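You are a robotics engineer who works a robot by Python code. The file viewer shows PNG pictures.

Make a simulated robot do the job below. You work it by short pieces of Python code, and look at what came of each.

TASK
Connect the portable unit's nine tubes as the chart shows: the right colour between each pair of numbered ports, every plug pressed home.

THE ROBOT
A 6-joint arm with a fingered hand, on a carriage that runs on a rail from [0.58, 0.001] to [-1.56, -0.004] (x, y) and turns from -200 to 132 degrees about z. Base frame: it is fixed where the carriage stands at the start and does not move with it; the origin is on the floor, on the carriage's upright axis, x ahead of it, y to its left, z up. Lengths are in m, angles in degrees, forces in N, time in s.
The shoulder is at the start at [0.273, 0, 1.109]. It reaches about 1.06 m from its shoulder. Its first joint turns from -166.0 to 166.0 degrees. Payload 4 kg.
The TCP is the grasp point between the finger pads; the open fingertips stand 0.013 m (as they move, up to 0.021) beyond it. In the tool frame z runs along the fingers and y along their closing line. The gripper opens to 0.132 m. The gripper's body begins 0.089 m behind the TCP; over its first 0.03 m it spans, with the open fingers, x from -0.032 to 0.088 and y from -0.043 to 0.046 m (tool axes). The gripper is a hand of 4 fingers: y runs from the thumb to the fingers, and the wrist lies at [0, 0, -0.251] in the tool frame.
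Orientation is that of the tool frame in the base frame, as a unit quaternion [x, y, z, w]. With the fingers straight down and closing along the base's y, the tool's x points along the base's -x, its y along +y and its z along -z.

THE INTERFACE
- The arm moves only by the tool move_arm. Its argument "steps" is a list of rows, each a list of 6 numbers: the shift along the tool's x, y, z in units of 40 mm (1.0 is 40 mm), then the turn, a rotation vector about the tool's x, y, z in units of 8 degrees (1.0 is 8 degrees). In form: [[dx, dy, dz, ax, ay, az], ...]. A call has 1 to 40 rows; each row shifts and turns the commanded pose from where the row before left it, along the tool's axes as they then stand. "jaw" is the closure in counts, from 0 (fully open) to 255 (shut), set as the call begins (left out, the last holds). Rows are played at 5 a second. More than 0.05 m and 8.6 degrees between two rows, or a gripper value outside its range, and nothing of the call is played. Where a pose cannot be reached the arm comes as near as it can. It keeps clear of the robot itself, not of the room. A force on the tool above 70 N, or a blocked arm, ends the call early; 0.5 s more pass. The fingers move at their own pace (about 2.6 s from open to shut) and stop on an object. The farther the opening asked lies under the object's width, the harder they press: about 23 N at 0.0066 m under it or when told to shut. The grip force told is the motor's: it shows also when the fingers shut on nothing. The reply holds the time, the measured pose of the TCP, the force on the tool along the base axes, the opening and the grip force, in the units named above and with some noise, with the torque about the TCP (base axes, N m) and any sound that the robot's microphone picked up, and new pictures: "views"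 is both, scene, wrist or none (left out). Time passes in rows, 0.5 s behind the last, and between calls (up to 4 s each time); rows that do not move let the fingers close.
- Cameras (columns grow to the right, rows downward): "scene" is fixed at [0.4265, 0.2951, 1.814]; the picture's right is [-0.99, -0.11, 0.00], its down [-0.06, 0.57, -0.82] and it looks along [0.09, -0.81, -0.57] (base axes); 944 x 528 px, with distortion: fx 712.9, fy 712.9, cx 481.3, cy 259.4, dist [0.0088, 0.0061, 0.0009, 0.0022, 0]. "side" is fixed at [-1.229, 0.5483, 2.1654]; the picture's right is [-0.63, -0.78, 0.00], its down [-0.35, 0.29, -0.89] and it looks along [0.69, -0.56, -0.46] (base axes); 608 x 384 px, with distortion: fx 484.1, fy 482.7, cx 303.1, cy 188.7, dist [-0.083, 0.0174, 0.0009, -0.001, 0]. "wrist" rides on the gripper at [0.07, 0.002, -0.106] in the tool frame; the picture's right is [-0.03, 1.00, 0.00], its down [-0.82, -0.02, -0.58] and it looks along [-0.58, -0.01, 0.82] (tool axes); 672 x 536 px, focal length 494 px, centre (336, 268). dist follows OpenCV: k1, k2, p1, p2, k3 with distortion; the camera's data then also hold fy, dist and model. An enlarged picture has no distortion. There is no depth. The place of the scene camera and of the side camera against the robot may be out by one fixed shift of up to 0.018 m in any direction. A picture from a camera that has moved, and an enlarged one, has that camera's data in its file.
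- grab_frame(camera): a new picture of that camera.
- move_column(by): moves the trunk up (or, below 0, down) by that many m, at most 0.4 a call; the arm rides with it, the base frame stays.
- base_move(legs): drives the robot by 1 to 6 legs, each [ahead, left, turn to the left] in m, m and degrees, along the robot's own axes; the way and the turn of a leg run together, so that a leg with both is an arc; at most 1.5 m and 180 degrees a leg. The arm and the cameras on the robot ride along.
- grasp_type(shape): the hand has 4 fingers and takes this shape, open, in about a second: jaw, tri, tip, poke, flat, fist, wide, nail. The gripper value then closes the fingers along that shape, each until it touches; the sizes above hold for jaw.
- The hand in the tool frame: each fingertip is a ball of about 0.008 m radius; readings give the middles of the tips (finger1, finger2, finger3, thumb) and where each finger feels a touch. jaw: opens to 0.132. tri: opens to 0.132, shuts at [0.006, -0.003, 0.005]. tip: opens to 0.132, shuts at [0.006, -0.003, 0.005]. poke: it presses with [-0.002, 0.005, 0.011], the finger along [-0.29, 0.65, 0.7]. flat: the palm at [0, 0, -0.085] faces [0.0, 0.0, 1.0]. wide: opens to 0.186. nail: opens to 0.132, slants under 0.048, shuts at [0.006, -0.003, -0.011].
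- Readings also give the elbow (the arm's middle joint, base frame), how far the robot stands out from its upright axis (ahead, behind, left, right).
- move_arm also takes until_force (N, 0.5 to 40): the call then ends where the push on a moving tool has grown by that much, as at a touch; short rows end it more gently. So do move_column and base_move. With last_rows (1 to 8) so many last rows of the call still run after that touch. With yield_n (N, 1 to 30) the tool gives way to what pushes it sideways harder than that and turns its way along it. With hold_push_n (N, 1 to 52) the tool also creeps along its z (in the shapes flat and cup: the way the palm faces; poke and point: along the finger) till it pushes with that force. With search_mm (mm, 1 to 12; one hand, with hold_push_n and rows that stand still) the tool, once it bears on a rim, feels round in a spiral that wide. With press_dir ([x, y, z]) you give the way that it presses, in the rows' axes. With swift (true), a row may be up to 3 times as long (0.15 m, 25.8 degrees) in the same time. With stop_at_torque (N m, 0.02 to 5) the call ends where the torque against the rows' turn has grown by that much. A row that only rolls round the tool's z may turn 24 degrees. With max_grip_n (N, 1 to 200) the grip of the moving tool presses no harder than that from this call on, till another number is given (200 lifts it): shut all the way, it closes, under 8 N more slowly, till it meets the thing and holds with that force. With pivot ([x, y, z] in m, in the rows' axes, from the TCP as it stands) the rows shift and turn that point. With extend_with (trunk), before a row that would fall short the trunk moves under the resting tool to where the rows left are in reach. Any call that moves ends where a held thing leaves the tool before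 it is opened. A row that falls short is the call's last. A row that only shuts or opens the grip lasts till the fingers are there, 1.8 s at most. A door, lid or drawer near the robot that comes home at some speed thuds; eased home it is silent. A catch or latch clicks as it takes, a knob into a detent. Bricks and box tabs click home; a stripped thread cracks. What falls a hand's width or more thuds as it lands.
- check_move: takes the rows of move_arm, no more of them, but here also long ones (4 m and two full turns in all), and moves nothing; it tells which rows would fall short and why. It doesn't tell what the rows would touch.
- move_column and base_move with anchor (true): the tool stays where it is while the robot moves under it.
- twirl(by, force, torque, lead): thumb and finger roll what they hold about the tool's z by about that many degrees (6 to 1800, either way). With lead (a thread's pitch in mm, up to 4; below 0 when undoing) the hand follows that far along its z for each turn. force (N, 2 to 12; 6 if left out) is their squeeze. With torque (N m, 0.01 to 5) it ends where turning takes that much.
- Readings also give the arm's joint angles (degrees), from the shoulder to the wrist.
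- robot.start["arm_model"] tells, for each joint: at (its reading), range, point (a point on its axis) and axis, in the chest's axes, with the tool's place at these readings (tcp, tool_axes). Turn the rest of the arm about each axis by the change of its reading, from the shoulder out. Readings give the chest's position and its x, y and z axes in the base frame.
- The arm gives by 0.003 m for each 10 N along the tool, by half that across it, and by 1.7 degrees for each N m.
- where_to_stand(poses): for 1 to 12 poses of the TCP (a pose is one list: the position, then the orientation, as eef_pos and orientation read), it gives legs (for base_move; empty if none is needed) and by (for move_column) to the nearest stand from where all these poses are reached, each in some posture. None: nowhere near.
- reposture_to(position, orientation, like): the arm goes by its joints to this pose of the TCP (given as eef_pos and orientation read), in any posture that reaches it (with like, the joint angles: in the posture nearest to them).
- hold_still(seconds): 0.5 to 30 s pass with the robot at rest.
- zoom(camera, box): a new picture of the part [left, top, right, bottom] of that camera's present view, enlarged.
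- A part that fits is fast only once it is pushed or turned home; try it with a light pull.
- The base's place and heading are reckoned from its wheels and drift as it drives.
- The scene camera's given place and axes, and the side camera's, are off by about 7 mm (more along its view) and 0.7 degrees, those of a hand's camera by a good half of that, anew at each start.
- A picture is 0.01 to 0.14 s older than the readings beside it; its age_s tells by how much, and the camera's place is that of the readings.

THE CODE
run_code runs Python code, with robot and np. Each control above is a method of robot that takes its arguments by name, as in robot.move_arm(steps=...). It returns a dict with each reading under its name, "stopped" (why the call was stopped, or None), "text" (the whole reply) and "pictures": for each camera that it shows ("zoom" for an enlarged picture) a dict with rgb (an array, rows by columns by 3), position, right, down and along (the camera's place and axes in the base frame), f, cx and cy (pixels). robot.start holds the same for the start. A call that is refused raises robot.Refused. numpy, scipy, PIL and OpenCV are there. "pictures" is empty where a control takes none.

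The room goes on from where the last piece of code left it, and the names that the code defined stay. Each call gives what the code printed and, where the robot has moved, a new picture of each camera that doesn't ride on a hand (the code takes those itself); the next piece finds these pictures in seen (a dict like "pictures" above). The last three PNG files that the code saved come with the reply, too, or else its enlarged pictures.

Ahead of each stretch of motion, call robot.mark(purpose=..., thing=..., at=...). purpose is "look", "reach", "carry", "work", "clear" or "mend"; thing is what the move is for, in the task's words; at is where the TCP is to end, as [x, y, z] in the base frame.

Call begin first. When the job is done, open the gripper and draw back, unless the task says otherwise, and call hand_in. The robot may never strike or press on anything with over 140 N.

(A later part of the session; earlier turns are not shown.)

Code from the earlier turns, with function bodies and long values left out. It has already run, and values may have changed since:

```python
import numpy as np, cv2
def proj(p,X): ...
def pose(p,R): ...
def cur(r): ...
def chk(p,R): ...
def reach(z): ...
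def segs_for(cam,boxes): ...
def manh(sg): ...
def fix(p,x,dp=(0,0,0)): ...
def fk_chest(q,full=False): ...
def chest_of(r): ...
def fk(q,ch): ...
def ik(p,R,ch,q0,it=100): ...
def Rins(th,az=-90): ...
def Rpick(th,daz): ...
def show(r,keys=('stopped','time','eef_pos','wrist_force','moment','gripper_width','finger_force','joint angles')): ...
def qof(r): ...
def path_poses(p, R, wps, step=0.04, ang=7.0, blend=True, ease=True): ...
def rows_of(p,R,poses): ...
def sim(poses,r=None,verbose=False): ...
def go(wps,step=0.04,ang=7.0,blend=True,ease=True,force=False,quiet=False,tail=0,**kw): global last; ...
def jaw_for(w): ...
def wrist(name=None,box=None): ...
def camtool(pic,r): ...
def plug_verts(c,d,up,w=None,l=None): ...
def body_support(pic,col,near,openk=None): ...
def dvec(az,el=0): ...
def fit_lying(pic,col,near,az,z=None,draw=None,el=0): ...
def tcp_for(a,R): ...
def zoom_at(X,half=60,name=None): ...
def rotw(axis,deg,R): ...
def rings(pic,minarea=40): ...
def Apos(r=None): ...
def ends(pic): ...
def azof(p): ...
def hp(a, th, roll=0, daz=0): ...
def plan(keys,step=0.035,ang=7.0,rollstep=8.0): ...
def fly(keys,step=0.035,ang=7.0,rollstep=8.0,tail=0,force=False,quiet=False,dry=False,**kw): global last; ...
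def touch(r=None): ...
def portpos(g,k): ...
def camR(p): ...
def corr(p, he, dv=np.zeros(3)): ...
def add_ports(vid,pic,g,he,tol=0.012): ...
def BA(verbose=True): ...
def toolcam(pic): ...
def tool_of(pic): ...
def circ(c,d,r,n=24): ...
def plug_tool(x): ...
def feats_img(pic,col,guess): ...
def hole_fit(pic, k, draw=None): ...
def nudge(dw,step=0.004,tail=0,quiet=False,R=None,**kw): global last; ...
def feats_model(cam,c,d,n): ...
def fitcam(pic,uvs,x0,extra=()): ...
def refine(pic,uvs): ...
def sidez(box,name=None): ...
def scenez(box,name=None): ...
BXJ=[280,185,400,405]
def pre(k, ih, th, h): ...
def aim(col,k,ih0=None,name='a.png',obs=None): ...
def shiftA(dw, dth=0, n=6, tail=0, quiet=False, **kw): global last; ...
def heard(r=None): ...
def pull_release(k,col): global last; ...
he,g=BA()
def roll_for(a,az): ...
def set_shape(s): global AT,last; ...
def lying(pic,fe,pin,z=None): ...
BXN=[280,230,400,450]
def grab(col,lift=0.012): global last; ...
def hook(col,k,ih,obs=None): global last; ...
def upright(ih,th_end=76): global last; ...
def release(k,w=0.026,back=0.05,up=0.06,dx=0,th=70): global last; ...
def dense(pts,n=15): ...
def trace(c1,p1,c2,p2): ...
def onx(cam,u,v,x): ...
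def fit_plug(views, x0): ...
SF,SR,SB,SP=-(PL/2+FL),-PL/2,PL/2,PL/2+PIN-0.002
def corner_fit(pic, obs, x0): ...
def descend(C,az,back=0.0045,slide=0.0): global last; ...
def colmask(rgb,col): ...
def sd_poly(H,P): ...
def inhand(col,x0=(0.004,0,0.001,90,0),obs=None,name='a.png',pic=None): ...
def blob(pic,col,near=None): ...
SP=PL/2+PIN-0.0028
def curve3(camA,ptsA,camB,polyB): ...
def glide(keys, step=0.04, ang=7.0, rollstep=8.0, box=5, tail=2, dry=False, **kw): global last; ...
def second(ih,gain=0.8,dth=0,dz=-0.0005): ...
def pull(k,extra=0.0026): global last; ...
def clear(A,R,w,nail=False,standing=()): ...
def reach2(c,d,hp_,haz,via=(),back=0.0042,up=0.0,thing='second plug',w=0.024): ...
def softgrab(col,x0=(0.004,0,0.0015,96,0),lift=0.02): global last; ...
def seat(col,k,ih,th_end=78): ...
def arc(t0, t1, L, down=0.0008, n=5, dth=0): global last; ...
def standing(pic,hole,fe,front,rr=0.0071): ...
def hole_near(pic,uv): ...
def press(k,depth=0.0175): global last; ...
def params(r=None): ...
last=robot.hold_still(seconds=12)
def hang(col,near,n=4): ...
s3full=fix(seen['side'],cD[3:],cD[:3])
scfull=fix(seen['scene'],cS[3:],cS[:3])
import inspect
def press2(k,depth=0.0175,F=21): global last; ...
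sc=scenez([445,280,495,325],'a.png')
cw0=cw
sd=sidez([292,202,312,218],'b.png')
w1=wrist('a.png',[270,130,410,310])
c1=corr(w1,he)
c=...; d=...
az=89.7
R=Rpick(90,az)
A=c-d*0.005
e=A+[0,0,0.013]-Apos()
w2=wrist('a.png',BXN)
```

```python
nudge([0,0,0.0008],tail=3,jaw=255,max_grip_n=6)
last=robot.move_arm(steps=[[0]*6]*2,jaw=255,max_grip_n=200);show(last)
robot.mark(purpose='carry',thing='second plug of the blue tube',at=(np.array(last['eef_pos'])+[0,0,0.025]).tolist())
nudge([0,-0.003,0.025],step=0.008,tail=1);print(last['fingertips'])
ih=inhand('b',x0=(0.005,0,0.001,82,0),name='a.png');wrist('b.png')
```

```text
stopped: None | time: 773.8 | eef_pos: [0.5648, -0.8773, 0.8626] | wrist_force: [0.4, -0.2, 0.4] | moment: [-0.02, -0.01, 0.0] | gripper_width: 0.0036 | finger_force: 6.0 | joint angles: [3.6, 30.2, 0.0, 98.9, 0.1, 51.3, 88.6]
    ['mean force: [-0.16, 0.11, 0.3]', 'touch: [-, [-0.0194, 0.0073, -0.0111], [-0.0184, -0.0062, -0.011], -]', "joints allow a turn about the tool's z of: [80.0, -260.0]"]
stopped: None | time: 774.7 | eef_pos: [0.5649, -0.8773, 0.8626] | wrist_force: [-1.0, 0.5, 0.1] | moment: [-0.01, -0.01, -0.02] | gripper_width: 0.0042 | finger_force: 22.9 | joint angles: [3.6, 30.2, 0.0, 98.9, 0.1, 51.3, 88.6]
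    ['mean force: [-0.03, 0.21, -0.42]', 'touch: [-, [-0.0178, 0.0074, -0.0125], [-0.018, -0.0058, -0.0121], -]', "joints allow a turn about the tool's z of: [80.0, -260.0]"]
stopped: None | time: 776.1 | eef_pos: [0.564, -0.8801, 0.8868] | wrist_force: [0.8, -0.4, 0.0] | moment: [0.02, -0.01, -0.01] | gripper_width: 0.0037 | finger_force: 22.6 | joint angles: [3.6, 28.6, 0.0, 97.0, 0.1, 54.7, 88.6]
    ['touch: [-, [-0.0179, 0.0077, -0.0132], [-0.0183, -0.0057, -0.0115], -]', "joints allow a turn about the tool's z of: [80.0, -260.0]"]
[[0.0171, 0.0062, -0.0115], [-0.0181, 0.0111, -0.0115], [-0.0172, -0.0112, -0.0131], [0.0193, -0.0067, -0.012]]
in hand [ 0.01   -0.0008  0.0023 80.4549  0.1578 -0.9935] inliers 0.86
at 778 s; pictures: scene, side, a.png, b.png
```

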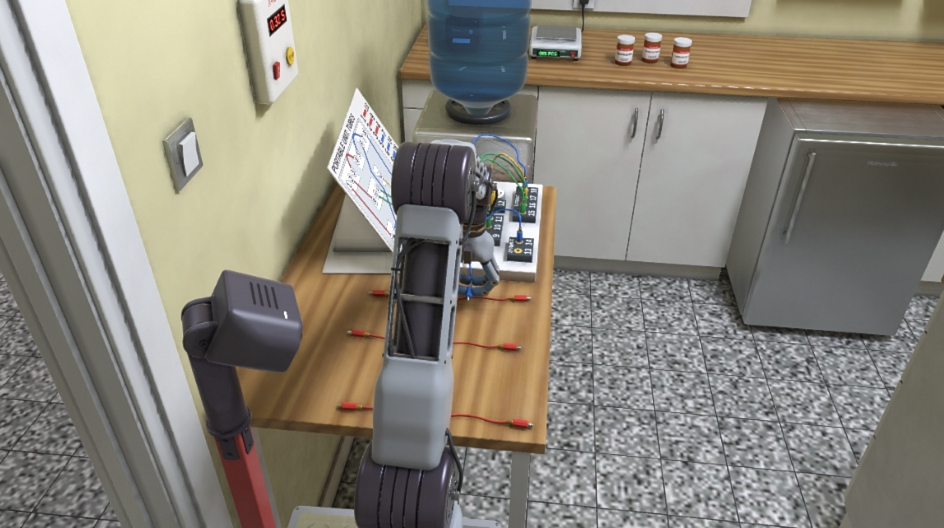

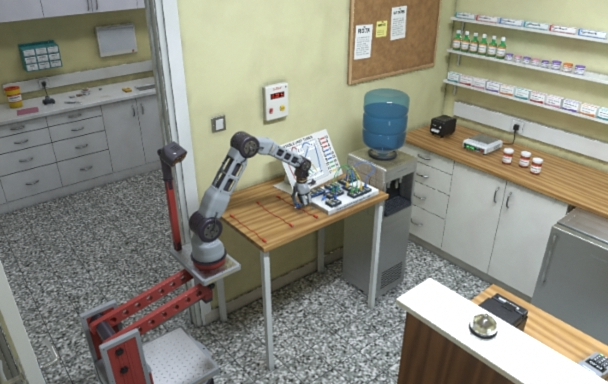

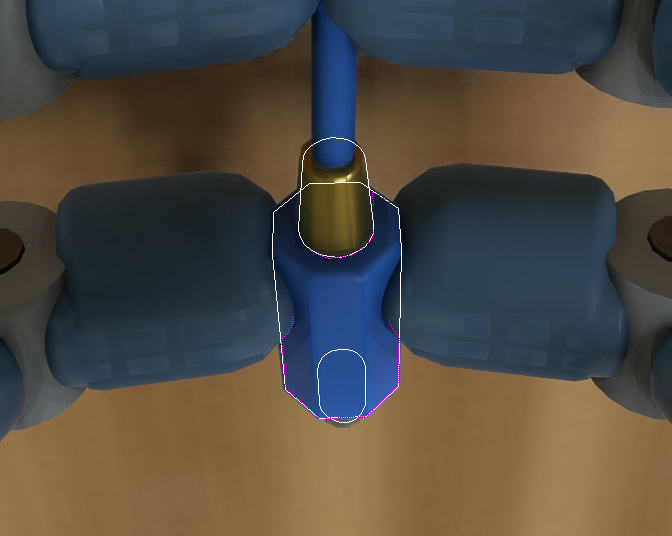

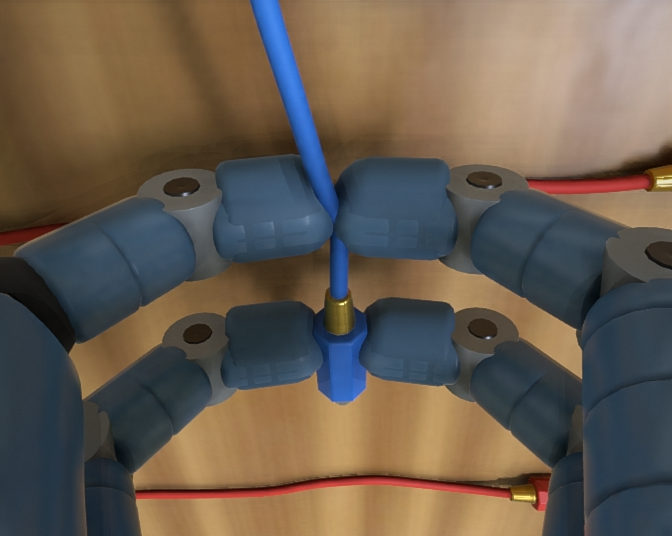

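```python
k=6;ih['x'][0]=0.0085;apre=pre(6,ih,78,0.014);print(apre)
keys=[([0.585,-0.875,0.97],8,0),([0.625,-0.94,1.06],30,0),([0.645,-1.04,1.105],52,0),([0.648,-1.13,1.085],66,0),([0.645,-1.19,1.045],73,0)]
fly(keys+[([0.635,-1.23,0.995],77,0),(apre,78,0)],step=0.028,dry=True)
robot.mark(purpose='carry',thing='blue tube, second plug to port 6',at=hp(apre,78)[0].tolist())
fly(keys,step=0.028,tail=2)
wrist('a.png');sidez([300,145,380,205],'b.png');scenez([420,120,560,270],'c.png')
```

```text
[ 0.6254 -1.2369  0.9532]
22 []
[[  3.  27.  97.   0.  55.  89.]
 [  2.  22.  96.   0.  54.  90.]
 [ -0.  18.  95.   0.  50.  90.]
 [ -2.  16.  94.   0.  42.  90.]
 [ -3.  16.  93.   0.  32.  90.]
 [ -3.  19.  90.   0.  21.  90.]
 [ -3.  24.  88.   0.   8.  90.]
 [ -3.  31.  84.   0.  -2.  90.]
 [ -3.  39.  79.  -0. -10.  90.]
 [ -2.  47.  73.  -0. -16.  90.]
 [ -1.  51.  72.  -0. -21.  90.]] [ -1.  52.  72.  -0. -23.  90.]
stopped: None | time: 782.1 | eef_pos: [0.648, -1.2042, 1.0594] | wrist_force: [-0.7, -0.2, 0.0] | moment: [-0.01, -0.02, 0.02] | gripper_width: 0.0039 | finger_force: 23.1 | joint angles: [-2.5, 39.6, 0.0, 78.4, -0.3, -11.3, 90.2]
    ['mean force: [-0.22, -0.49, -0.4]', 'touch: [-, [-0.0183, 0.007, -0.0122], [-0.018, -0.0061, -0.0122], -]', "joints allow a turn about the tool's z of: [80.0, -260.0]"]
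at 782 s; pictures: scene, side, a.png, b.png, c.png
```

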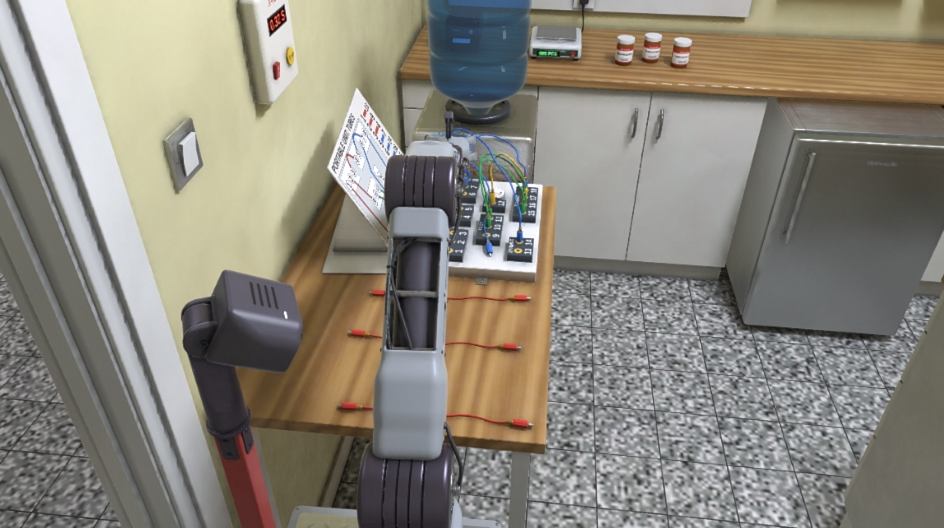

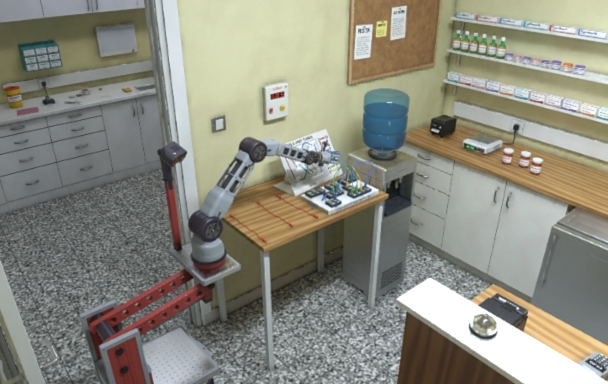

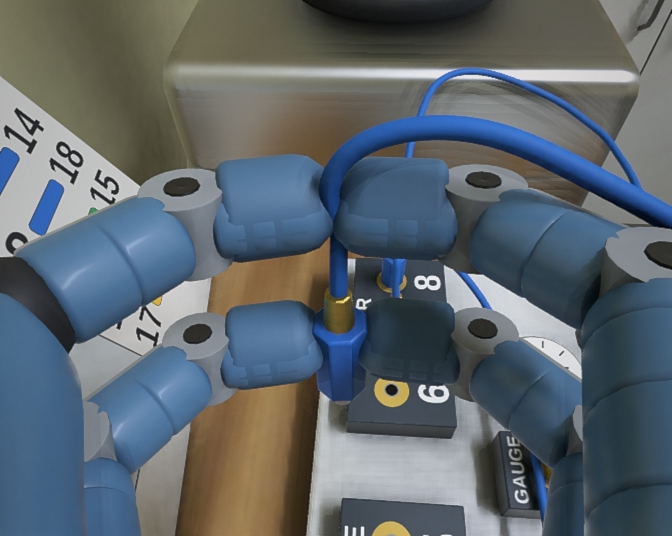

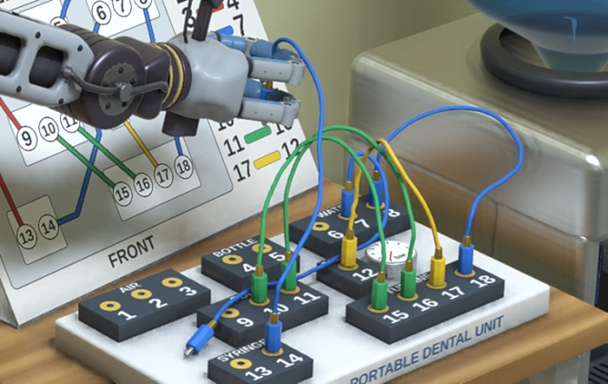

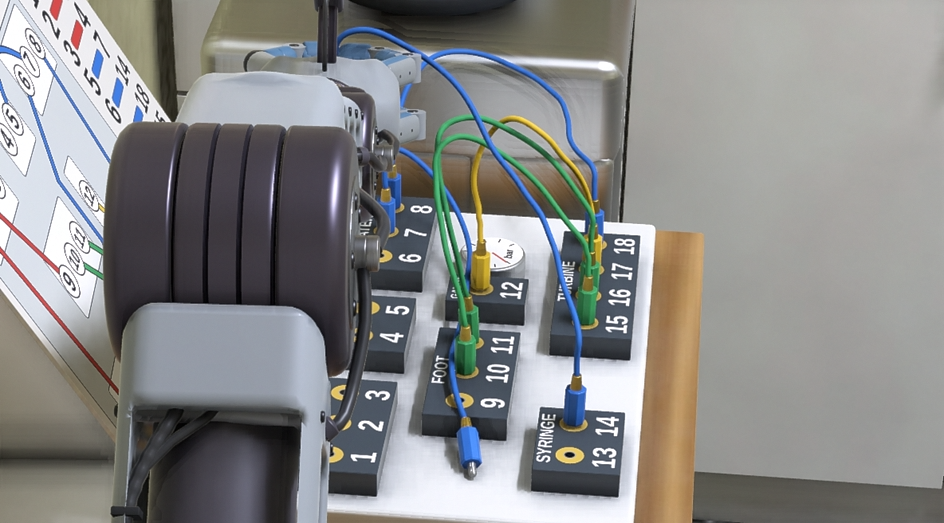

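```python
fly([([0.636,-1.222,0.995],77,0),(apre,78,0)],step=0.018,tail=2)
ih=aim('b',6,ih);wrist('c.png');sidez([300,145,380,205],'b.png')
```

```text
stopped: None | time: 784.2 | eef_pos: [0.6272, -1.2489, 0.9684] | wrist_force: [0.3, -0.5, -0.5] | moment: [0.03, -0.01, -0.02] | gripper_width: 0.0039 | finger_force: 23.0 | joint angles: [-1.1, 52.1, 0.0, 72.4, 0.2, -22.5, 89.5]
    ['mean force: [0.56, 0.13, -0.25]', 'touch: [-, [-0.018, 0.0074, -0.0121], [-0.0176, -0.0065, -0.0114], -]', "joints allow a turn about the tool's z of: [80.0, -260.0]"]
in hand [ 0.0096 -0.0008  0.0025 80.8394 -0.1908 -1.6225] inliers 0.76
hole [ 0.6265 -1.2382  0.9068] r 0.00913 56 grid [ 0.6261 -1.2378  0.9068] | tip [ 0.6265 -1.2361  0.921 ] dir [-0.0025  0.05   -0.9987] | hole-tip [-0.     -0.0021 -0.0142] | pose [ 0.6264 -1.2492  0.9685]
at 784 s; pictures: scene, side, a.png, c.png, b.png
```

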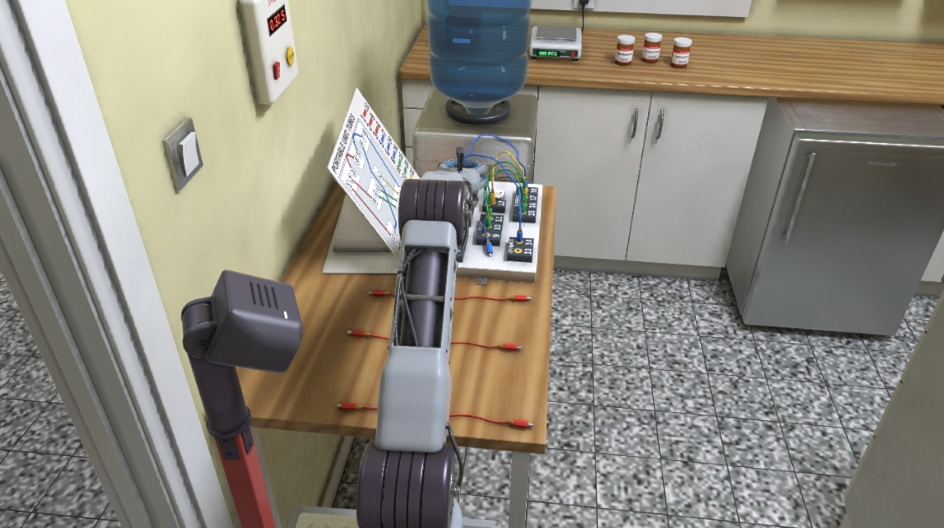

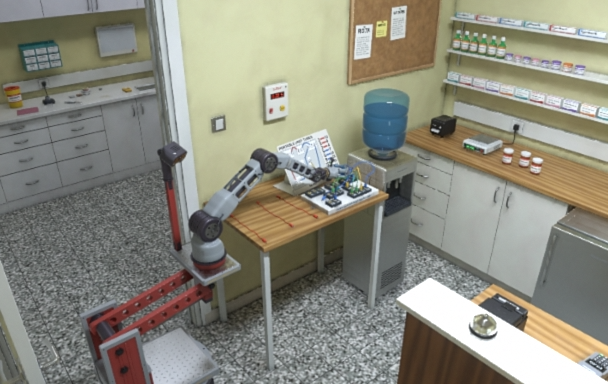

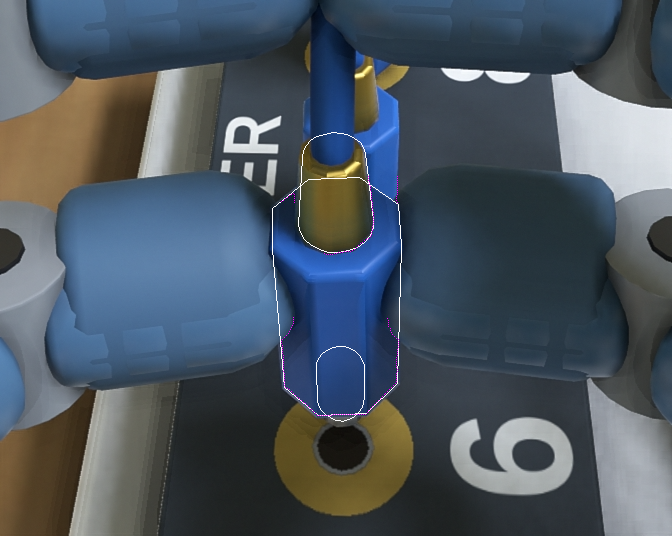

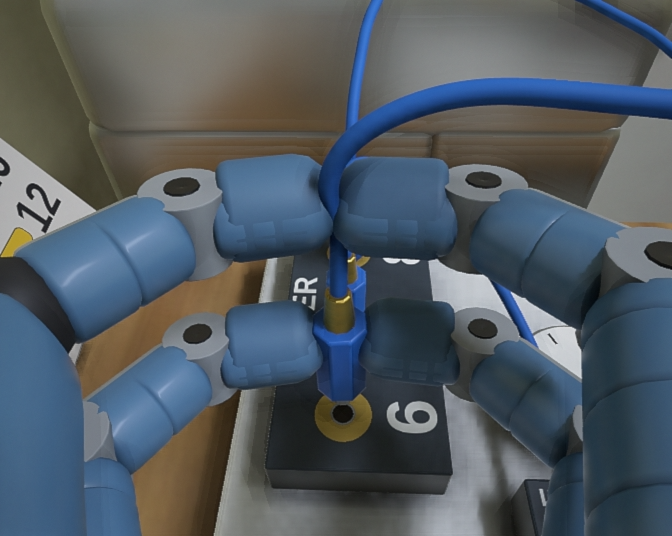

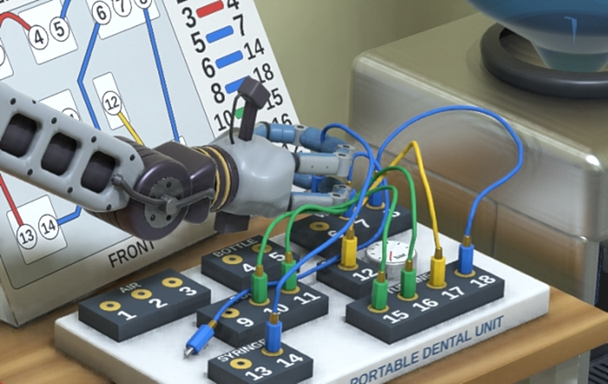

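```python
robot.mark(purpose='work',thing='blue plug into port 6',at=(np.array(last['eef_pos'])+ih['delta']-[0,0,0.009]).tolist())
nudge(ih['delta']+[0,-0.0012,0.004],step=0.006,tail=2,quiet=True)
ih=aim('b',6,ih,name='b.png')
dl=ih['delta']+[0,-0.0012,0]
if np.hypot(dl[0],dl[1])<0.001:
    nudge([dl[0],dl[1],dl[2]-0.007],step=0.0012,until_force=2.5)
    ih=aim('b',6,ih)
```

```text
in hand [ 0.0095 -0.0009  0.0024 80.8732 -0.9187 -4.0979] inliers 0.7
hole [ 0.6256 -1.238   0.9068] r 0.00907 53 grid [ 0.6261 -1.2378  0.9068] | tip [ 0.6255 -1.2396  0.9106] dir [ 0.009   0.0512 -0.9986] | hole-tip [ 0.0002  0.0016 -0.0039] | pose [ 0.6249 -1.2528  0.958 ]
stopped: stopped in row 10: the force on the tool changed by as much as was asked; the commanded pose now lies on the row's line, as far along as the tool got | time: 787.7 | eef_pos: [0.6263, -1.2539, 0.9492] | wrist_force: [0.5, -0.8, 0.1] | moment: [-0.02, -0.01, -0.02] | gripper_width: 0.0039 | finger_force: 22.9 | joint angles: [-1.0, 54.0, 0.0, 71.6, 0.1, -23.7, 89.7]
    ['touch: [-, [-0.0185, 0.0057, -0.0124], [-0.0191, -0.0072, -0.0122], -]', "joints allow a turn about the tool's z of: [80.0, -260.0]", "stopped in row 10: the force on the tool changed by as much as was asked; the commanded pose now lies on the row's line, as far along as the tool got"]
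in hand [ 0.0083 -0.0012  0.0014 79.2639 -0.6819 -0.4427] inliers 0.77
hole [ 0.6265 -1.2403  0.9068] r 0.00918 43 grid [ 0.6261 -1.2378  0.9068] | tip [ 0.6269 -1.2416  0.9036] dir [ 0.0075  0.0206 -0.9998] | hole-tip [-0.0004  0.0013  0.0032] | pose [ 0.6261 -1.2548  0.9498]
at 788 s; pictures: scene, side, b.png, a.png
```

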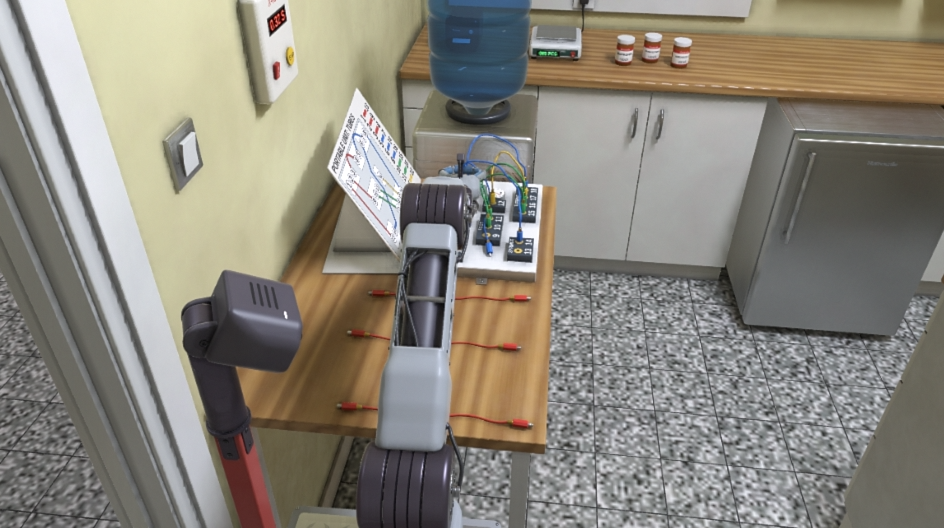

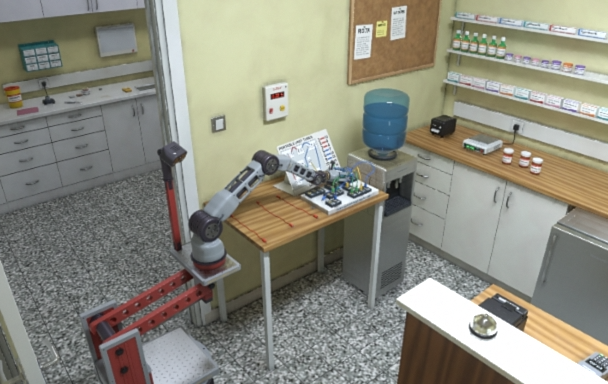

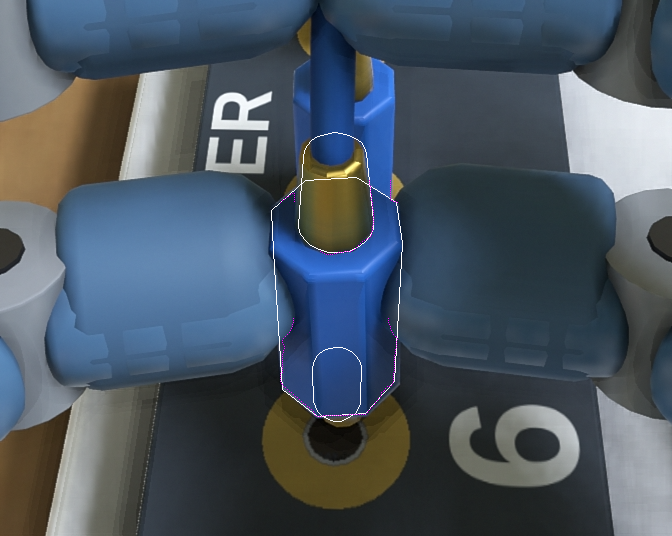

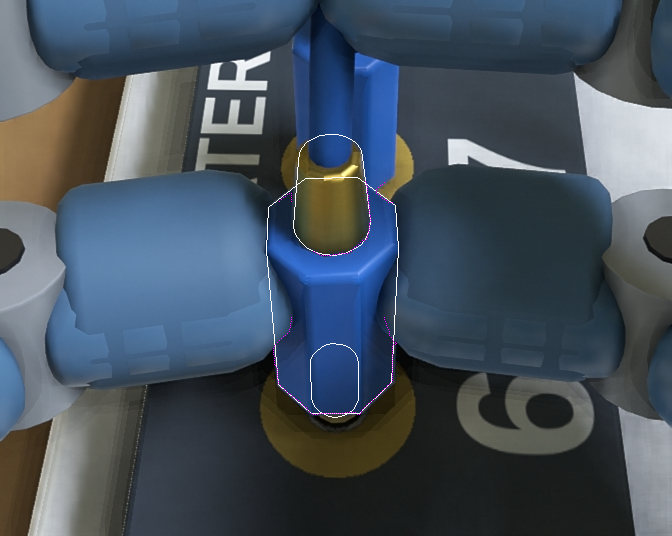

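```python
sn=press2(6)
if sn and 'mean force' in last: print(pull(6,extra=0.0005));wrist('b.png',BXN)
```

```text
stopped: None | time: 790.5 | eef_pos: [0.6249, -1.2534, 0.9414] | wrist_force: [0.2, -0.3, 12.5] | moment: [0.16, -0.02, 0.0] | gripper_width: 0.0039 | finger_force: 22.9 | joint angles: [-1.0, 54.8, 0.0, 71.9, 0.1, -25.0, 89.7]
    ['mean force: [0.64, -1.26, 13.09]', 'touch: [-, [-0.0181, 0.006, -0.0117], [-0.0184, -0.0071, -0.0119], -]', "joints allow a turn about the tool's z of: [80.0, -260.0]", 'heard: snap']
went 0.0078 snap True
pull 0.81 rose 0.0003 [] None
True
at 792 s; pictures: scene, side, a.png, b.png
```

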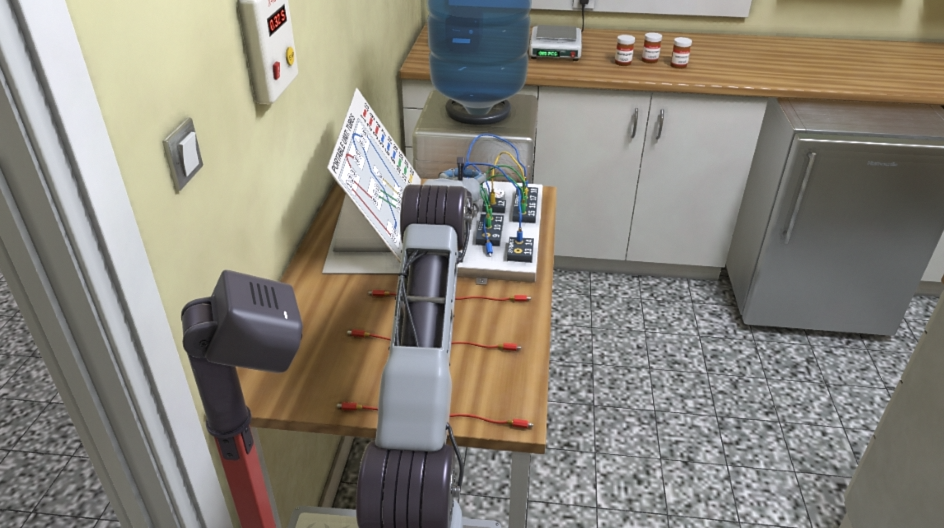

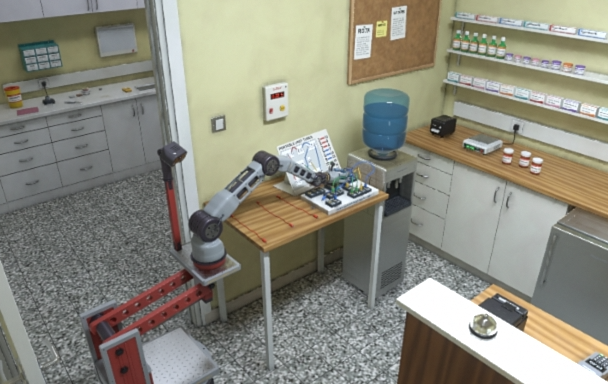

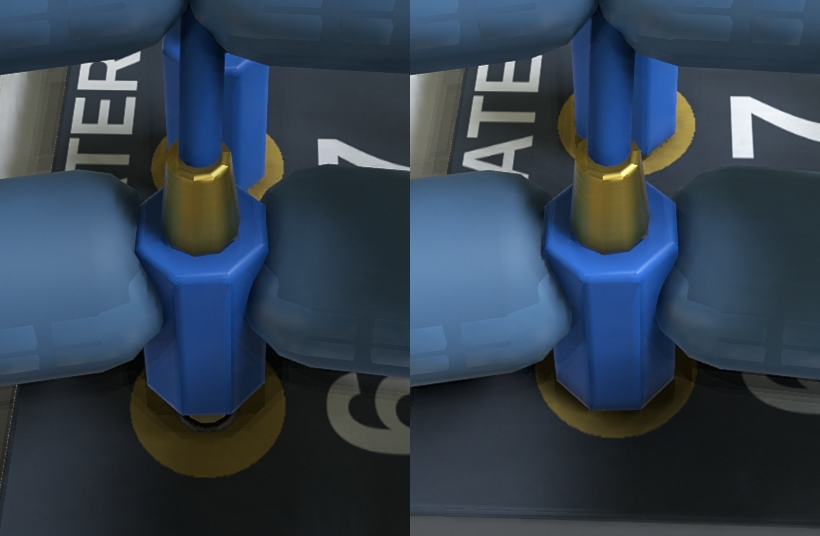

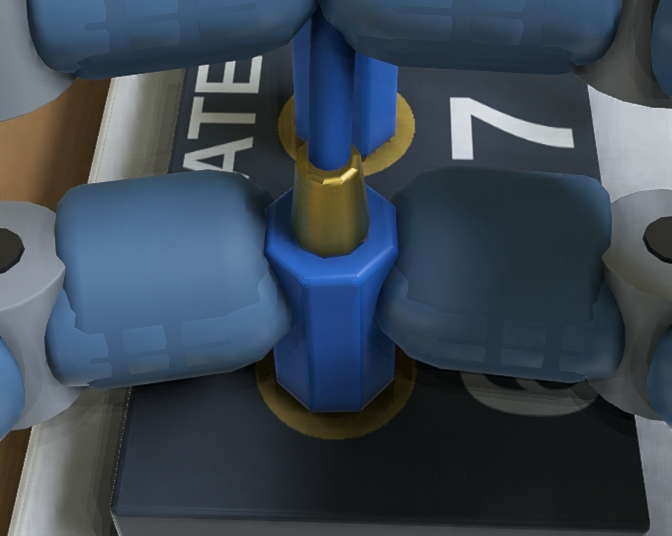

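```python
z0=last['eef_pos'][2];nudge([0,0,0.003],tail=3,quiet=True);print(last['mean force'],last['eef_pos'][2]-z0,heard())
w=wrist('a.png',BXN)
if not heard() and last['eef_pos'][2]-z0<0.0028:
    f=dvec(azof(portpos(g,6)));a=Apos()
    robot.mark(purpose='clear',thing='blue plug in port 6',at=hp([0.61,-1.03,1.03],60)[0].tolist())
    nudge([0,0,-0.002],jaw=jaw_for(0.028),tail=2,quiet=True);a=Apos()
    fly([(a-f*0.028+[0.002,0,0.008],78,0),(a-f*0.08+[0.012,0,0.03],75,0),([0.635,-1.08,1.0],68,0),([0.60,-1.0,1.02],55,0)],step=0.025,tail=1)
    wrist('a.png');sidez([300,145,380,205],'b.png');scenez([420,120,560,290],'c.png')
```

```text
[0.19, 0.21, -5.12] 0.0010000000000000009 []
stopped: None | time: 796.6 | eef_pos: [0.6, -1.019, 1.0289] | wrist_force: [0.5, -0.1, -0.5] | moment: [-0.02, -0.03, 0.01] | gripper_width: 0.028 | finger_force: 0.0 | joint angles: [0.4, 18.4, 0.0, 107.7, -6.2, -1.2, 96.0]
    ["joints allow a turn about the tool's z of: [140.0, -360.0]"]
at 797 s; pictures: scene, side, a.png, b.png, c.png
```

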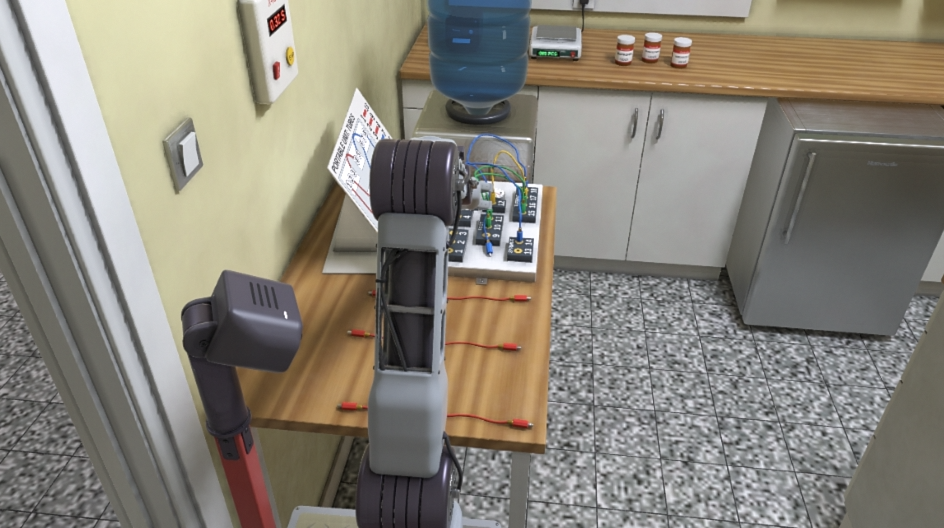

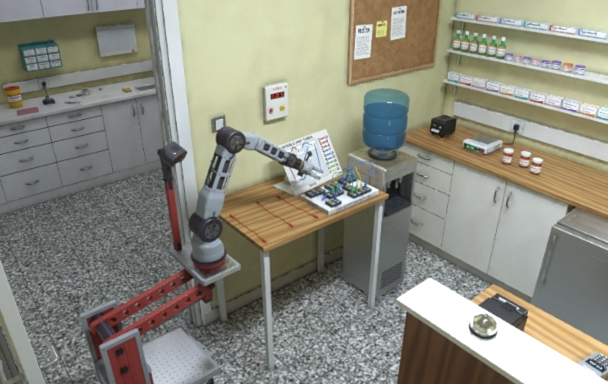

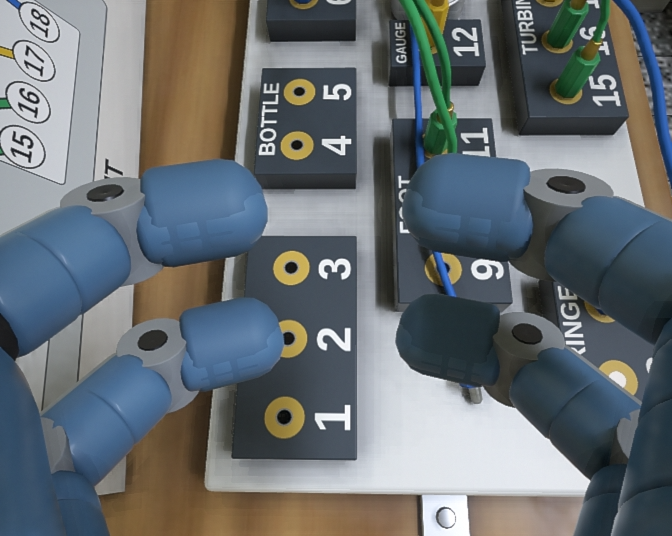

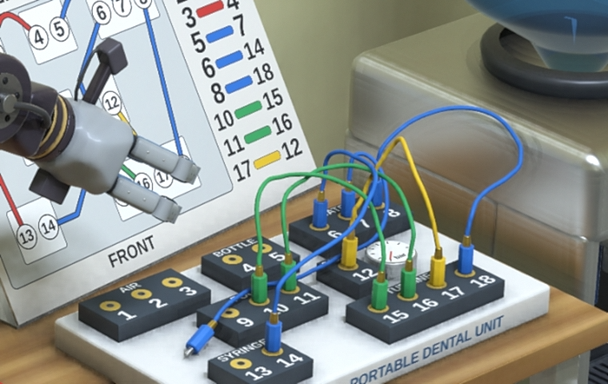

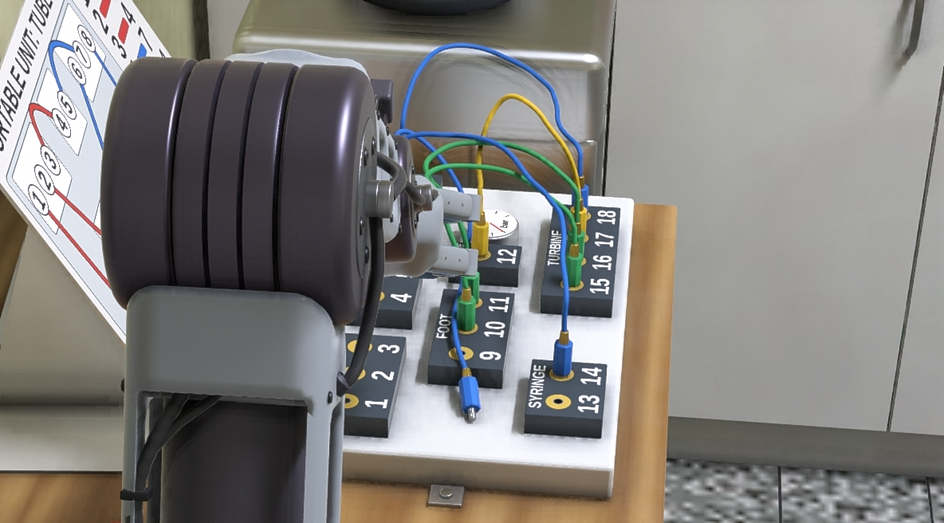

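```python
robot.mark(purpose='reach',thing='second plug of the blue tube from port 7',at=[0.535,-1.03,0.91])
set_shape('jaw');c0=np.array([0.535,-1.012,0.899])
pz=zoom_at(c0,70,'a.png')
u,v=proj(s3full,c0)[0];sd=sidez([int(u-9),int(v-7),int(u+9),int(v+5)],'b.png')
u,v=proj(scfull,c0)[0];sc=scenez([int(u-22),int(v-16),int(u+22),int(v+12)],'c.png')
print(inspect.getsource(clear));print(params())
```

```text
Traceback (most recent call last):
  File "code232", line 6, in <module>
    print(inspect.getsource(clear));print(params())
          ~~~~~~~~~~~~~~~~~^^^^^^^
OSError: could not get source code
at 798 s; pictures: scene, side, a.png, b.png, c.png
```

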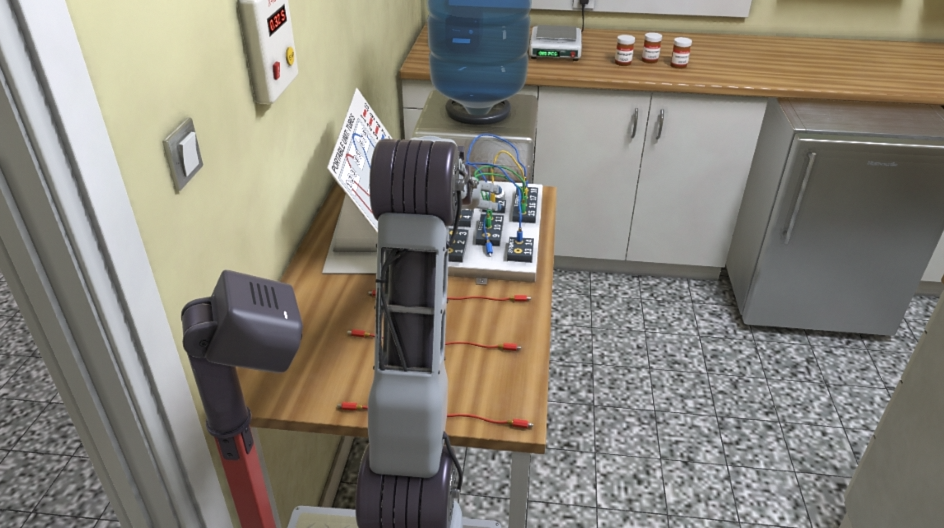

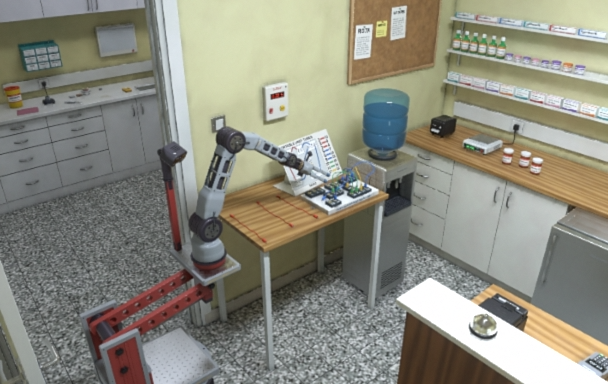

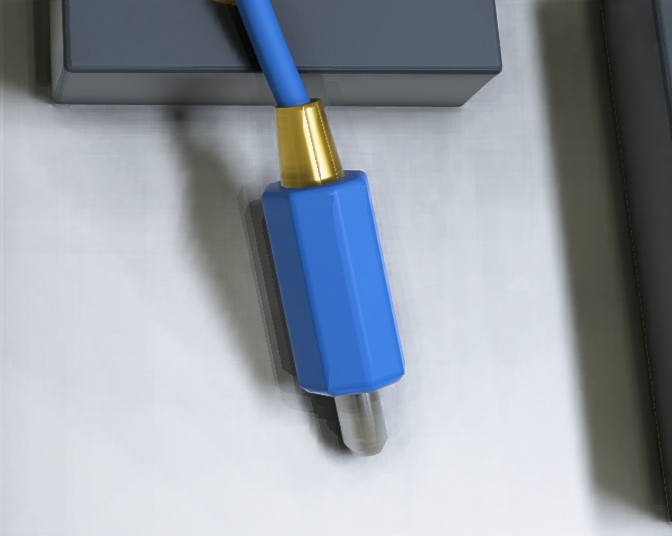

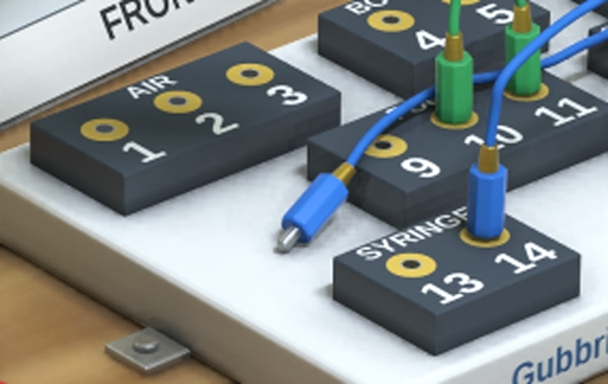

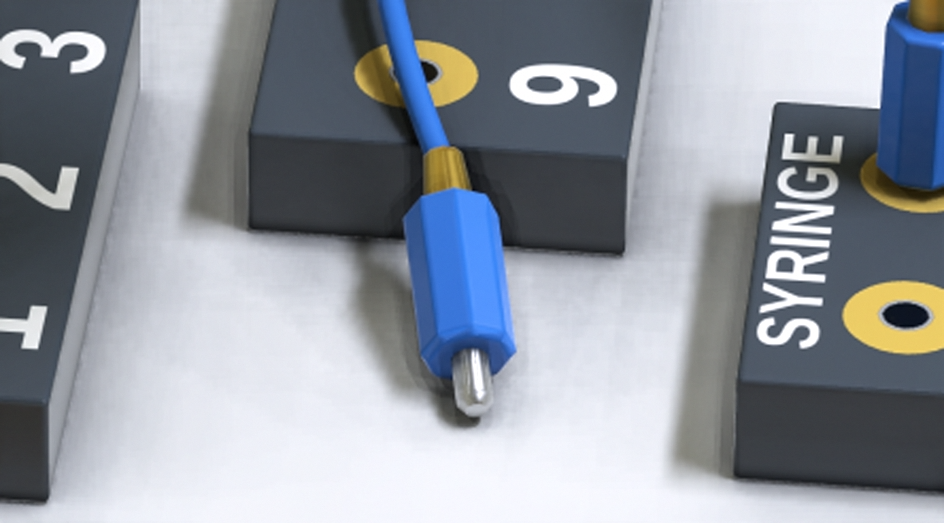

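```python
cz=corr(pz,he)
c,d=fit_plug([(cz,{SF:(300,104),SR:(315,184),SB:(352,380),SP:(365,433)},3),(sd,{SF:(347,168),SB:(296,232),SP:(286,243)},4),(sc,{SF:(444,157),SB:(469,355),SP:(474,398)},5)],[0.535,-1.012,0.899,100,25])
n=cz['position']-c;n-=d*(n@d);n/=np.linalg.norm(n);print('face normal',n,'d',d)
up=np.array([0,0,1.])-d*d[2];up/=np.linalg.norm(up);print('roll',np.degrees(np.arctan2(np.cross(up,n)@d,up@n)))
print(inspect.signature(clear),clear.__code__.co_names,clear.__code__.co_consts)
for hz in (92,96,100):
  for pt in (14,20,26):
    R=Rpick(90+pt,hz);print(hz,pt,clear(c-d*0.0042+[0,0,0.001],R,0.022))
```

```text
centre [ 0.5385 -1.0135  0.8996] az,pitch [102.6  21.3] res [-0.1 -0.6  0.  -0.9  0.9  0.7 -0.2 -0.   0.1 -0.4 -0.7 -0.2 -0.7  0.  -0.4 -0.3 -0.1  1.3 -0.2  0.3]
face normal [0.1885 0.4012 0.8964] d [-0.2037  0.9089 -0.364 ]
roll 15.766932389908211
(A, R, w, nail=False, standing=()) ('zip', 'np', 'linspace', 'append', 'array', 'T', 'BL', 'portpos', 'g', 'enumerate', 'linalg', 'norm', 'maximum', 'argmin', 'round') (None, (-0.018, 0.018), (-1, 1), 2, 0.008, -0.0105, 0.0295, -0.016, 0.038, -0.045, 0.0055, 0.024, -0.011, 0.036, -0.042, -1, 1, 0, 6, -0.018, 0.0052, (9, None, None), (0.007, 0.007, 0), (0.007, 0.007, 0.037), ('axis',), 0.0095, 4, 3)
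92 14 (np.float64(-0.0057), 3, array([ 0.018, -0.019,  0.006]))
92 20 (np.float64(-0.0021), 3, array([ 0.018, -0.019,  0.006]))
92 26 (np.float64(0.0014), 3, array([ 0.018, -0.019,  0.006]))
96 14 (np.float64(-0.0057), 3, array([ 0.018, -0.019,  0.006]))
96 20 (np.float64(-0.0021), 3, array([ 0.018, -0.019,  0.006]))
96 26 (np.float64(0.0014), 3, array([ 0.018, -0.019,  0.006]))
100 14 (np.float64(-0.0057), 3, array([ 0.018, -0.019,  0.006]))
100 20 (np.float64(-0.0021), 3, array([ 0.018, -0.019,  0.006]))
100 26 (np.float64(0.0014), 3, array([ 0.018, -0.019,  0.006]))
at 798 s; pictures: none, as the robot has not moved
```

```python
R=Rpick(90+25.5,101.5);A=c-d*0.0042-R[:,2]*0.0012
print(clear(A,R,0.022))
robot.mark(purpose='reach',thing='second plug of the blue tube from port 7',at=tcp_for(A,R).tolist())
go([(tcp_for(A-R[:,2]*0.075,R),R),(tcp_for(A-R[:,2]*0.035,R),R)],step=0.013,ang=4,tail=2,jaw=jaw_for(0.022))
w1=wrist('a.png',[270,110,410,330]);sd2=sidez([int(proj(s3full,c0)[0][0]-9),int(proj(s3full,c0)[0][1]-7),int(proj(s3full,c0)[0][0]+9),int(proj(s3full,c0)[0][1]+5)],'b.png')
print([proj(corr(w1,he),c+d*s)[0].round(0) for s in (SF,SR,SB,SP)])
```

```text
(np.float64(0.0012), 3, array([ 0.018, -0.019,  0.006]))
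Traceback (most recent call last):
  File "code234", line 4, in <module>
    go([(tcp_for(A-R[:,2]*0.075,R),R),(tcp_for(A-R[:,2]*0.035,R),R)],step=0.013,ang=4,tail=2,jaw=jaw_for(0.022))
    ~~^^^^^^^^^^^^^^^^^^^^^^^^^^^^^^^^^^^^^^^^^^^^^^^^^^^^^^^^^^^^^^^^^^^^^^^^^^^^^^^^^^^^^^^^^^^^^^^^^^^^^^^^^^
  File "code16", line 44, in go
    if bad and not force: raise RuntimeError(f'path trouble {bad[:4]}')
                          ^^^^^^^^^^^^^^^^^^^^^^^^^^^^^^^^^^^^^^^^^^^^^
RuntimeError: path trouble [(0, 0.0, [1.0, 19.0, 107.0, 35.0, 2.0, 55.0])]
at 798 s; pictures: none, as the robot has not moved
```

```python
wps=[hp([0.58,-1.0,1.0],40,0),(tcp_for(A-R[:,2]*0.062,R),R),(tcp_for(A-R[:,2]*0.035,R),R)]
p,Rc=cur(last);poses=path_poses(p,Rc,wps,0.013,4,True,True);Q,bad=sim(poses);print(Q.round(0),bad)
if not bad:
    go(wps,step=0.013,ang=4,tail=2,jaw=jaw_for(0.022))
    w1=wrist('a.png',[270,110,410,330]);sd2=sidez([int(proj(s3full,c0)[0][0]-9),int(proj(s3full,c0)[0][1]-7),int(proj(s3full,c0)[0][0]+9),int(proj(s3full,c0)[0][1]+5)],'b.png')
    print([proj(corr(w1,he),c+d*s)[0].round(0) for s in (SF,SR,SB,SP)])
```

```text
[[  0.  19. 107.   1.   2.  89.]
 [  1.  19. 105.   0.   7.  90.]
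 [  1.  19. 102.   0.  12.  90.]
 [  2.  20. 100.   0.  18.  90.]
 [  3.  21.  98.   2.  22.  87.]
 [  4.  22.  96.   6.  26.  80.]
 [  5.  24.  94.   9.  29.  75.]
 [  6.  25.  92.  11.  33.  71.]
 [  7.  26.  90.  12.  37.  67.]
 [  8.  28.  88.  12.  40.  65.]
 [  8.  29.  88.  12.  39.  64.]
 [  8.  30.  88.  12.  38.  64.]
 [  8.  31.  88.  12.  38.  64.]] []
stopped: None | time: 800.7 | eef_pos: [0.5387, -1.0141, 0.9455] | wrist_force: [-0.3, -0.1, -0.2] | moment: [-0.04, 0.0, 0.0] | gripper_width: 0.0233 | finger_force: 0.1 | joint angles: [8.0, 30.6, 0.0, 88.0, 12.6, 37.6, 63.8]
    ['mean force: [-0.08, -0.21, 0.07]', "joints allow a turn about the tool's z of: [110.0, -230.0]"]
[array([332., 154.]), array([336., 228.]), array([343., 397.]), array([344., 435.])]
at 801 s; pictures: scene, side, a.png, b.png
```

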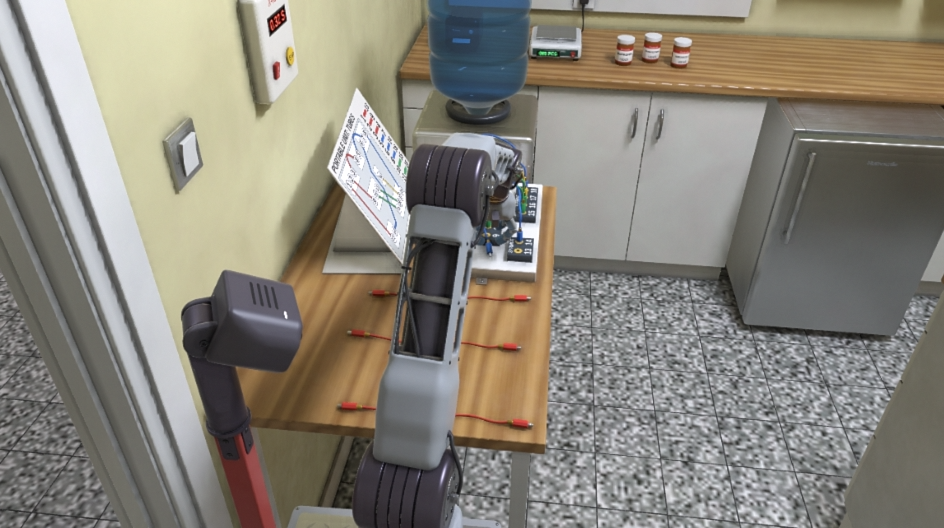

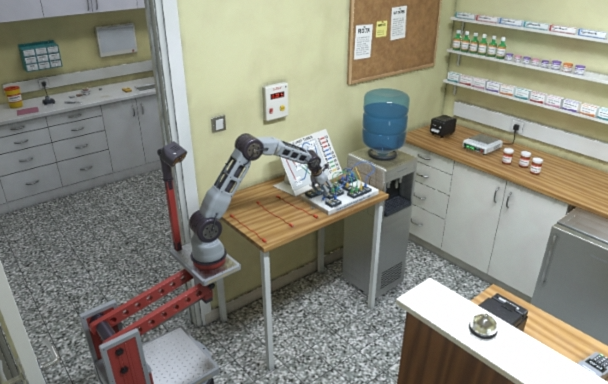

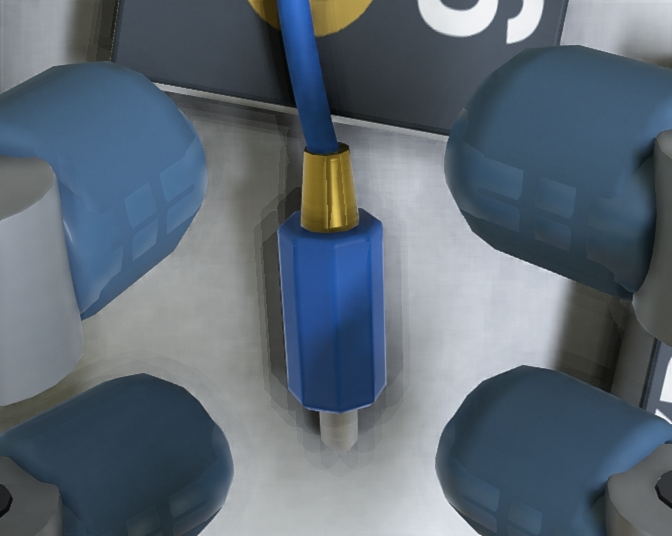

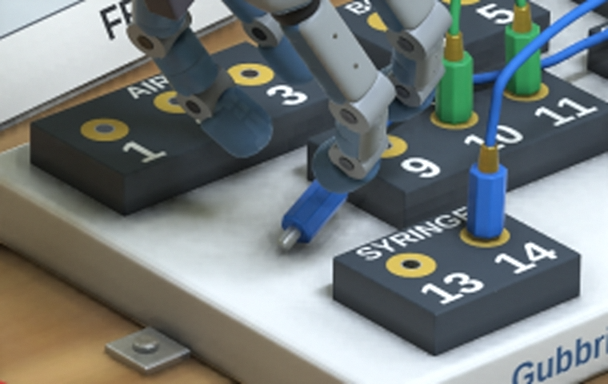

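```python
c1=corr(w1,he)
c,d=fit_plug([(c1,{SF:(326,149),SR:(330,221),SB:(337,392),SP:(339,432)},1.5),(cz,{SF:(300,104),SR:(315,184),SB:(352,380),SP:(365,433)},3),(sd,{SF:(347,168),SB:(296,232),SP:(286,243)},4),(sc,{SF:(444,157),SB:(469,355),SP:(474,398)},5)],[0.535,-1.012,0.899,100,25])
A=c-d*0.0045-R[:,2]*0.0012
e=A-Apos();print('move',R.T@e)
nudge(e-R[:,2]*0.008,step=0.009,tail=1,quiet=True)
e=A-Apos();print('rest',R.T@e)
nudge(e,step=0.004,tail=2,until_force=4);print(R.T@(A-Apos()))
w2=wrist('a.png',BXJ);sidez([int(proj(s3full,c0)[0][0]-9),int(proj(s3full,c0)[0][1]-7),int(proj(s3full,c0)[0][0]+9),int(proj(s3full,c0)[0][1]+5)],'b.png')
t=inhand('b',x0=(0.0045,0,0.0012,94,0),pic=w2,name='a.png')
```

```text
centre [ 0.5392 -1.0139  0.8996] az,pitch [102.7  20.7] res [ 1.3  0.2  0.8  1.9  1.2  1.   1.   0.3 -2.2 -1.6 -1.9 -1.9 -0.9 -0.2 -1.8 -0.9  0.  -0.5 -0.8 -0.5 -0.8 -0.3 -1.3 -0.4 -1.   0.9 -1.  -0.2]
move [ 0.0026 -0.0006  0.0354]
rest [-0.001  -0.0019  0.0075]
stopped: None | time: 803.0 | eef_pos: [0.5428, -1.0301, 0.9158] | wrist_force: [-1.1, -0.6, 0.2] | moment: [-0.01, -0.03, -0.03] | gripper_width: 0.0233 | finger_force: 0.2 | joint angles: [7.4, 34.1, 0.0, 86.8, 12.9, 35.2, 63.8]
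    ['mean force: [0.2, -0.54, 0.67]', "joints allow a turn about the tool's z of: [110.0, -230.0]"]
[0.0005 0.0002 0.0015]
in hand [  0.005    0.0007   0.0041  94.4451   0.6922 -24.    ] inliers 0.73
at 803 s; pictures: scene, side, b.png, a.png
```

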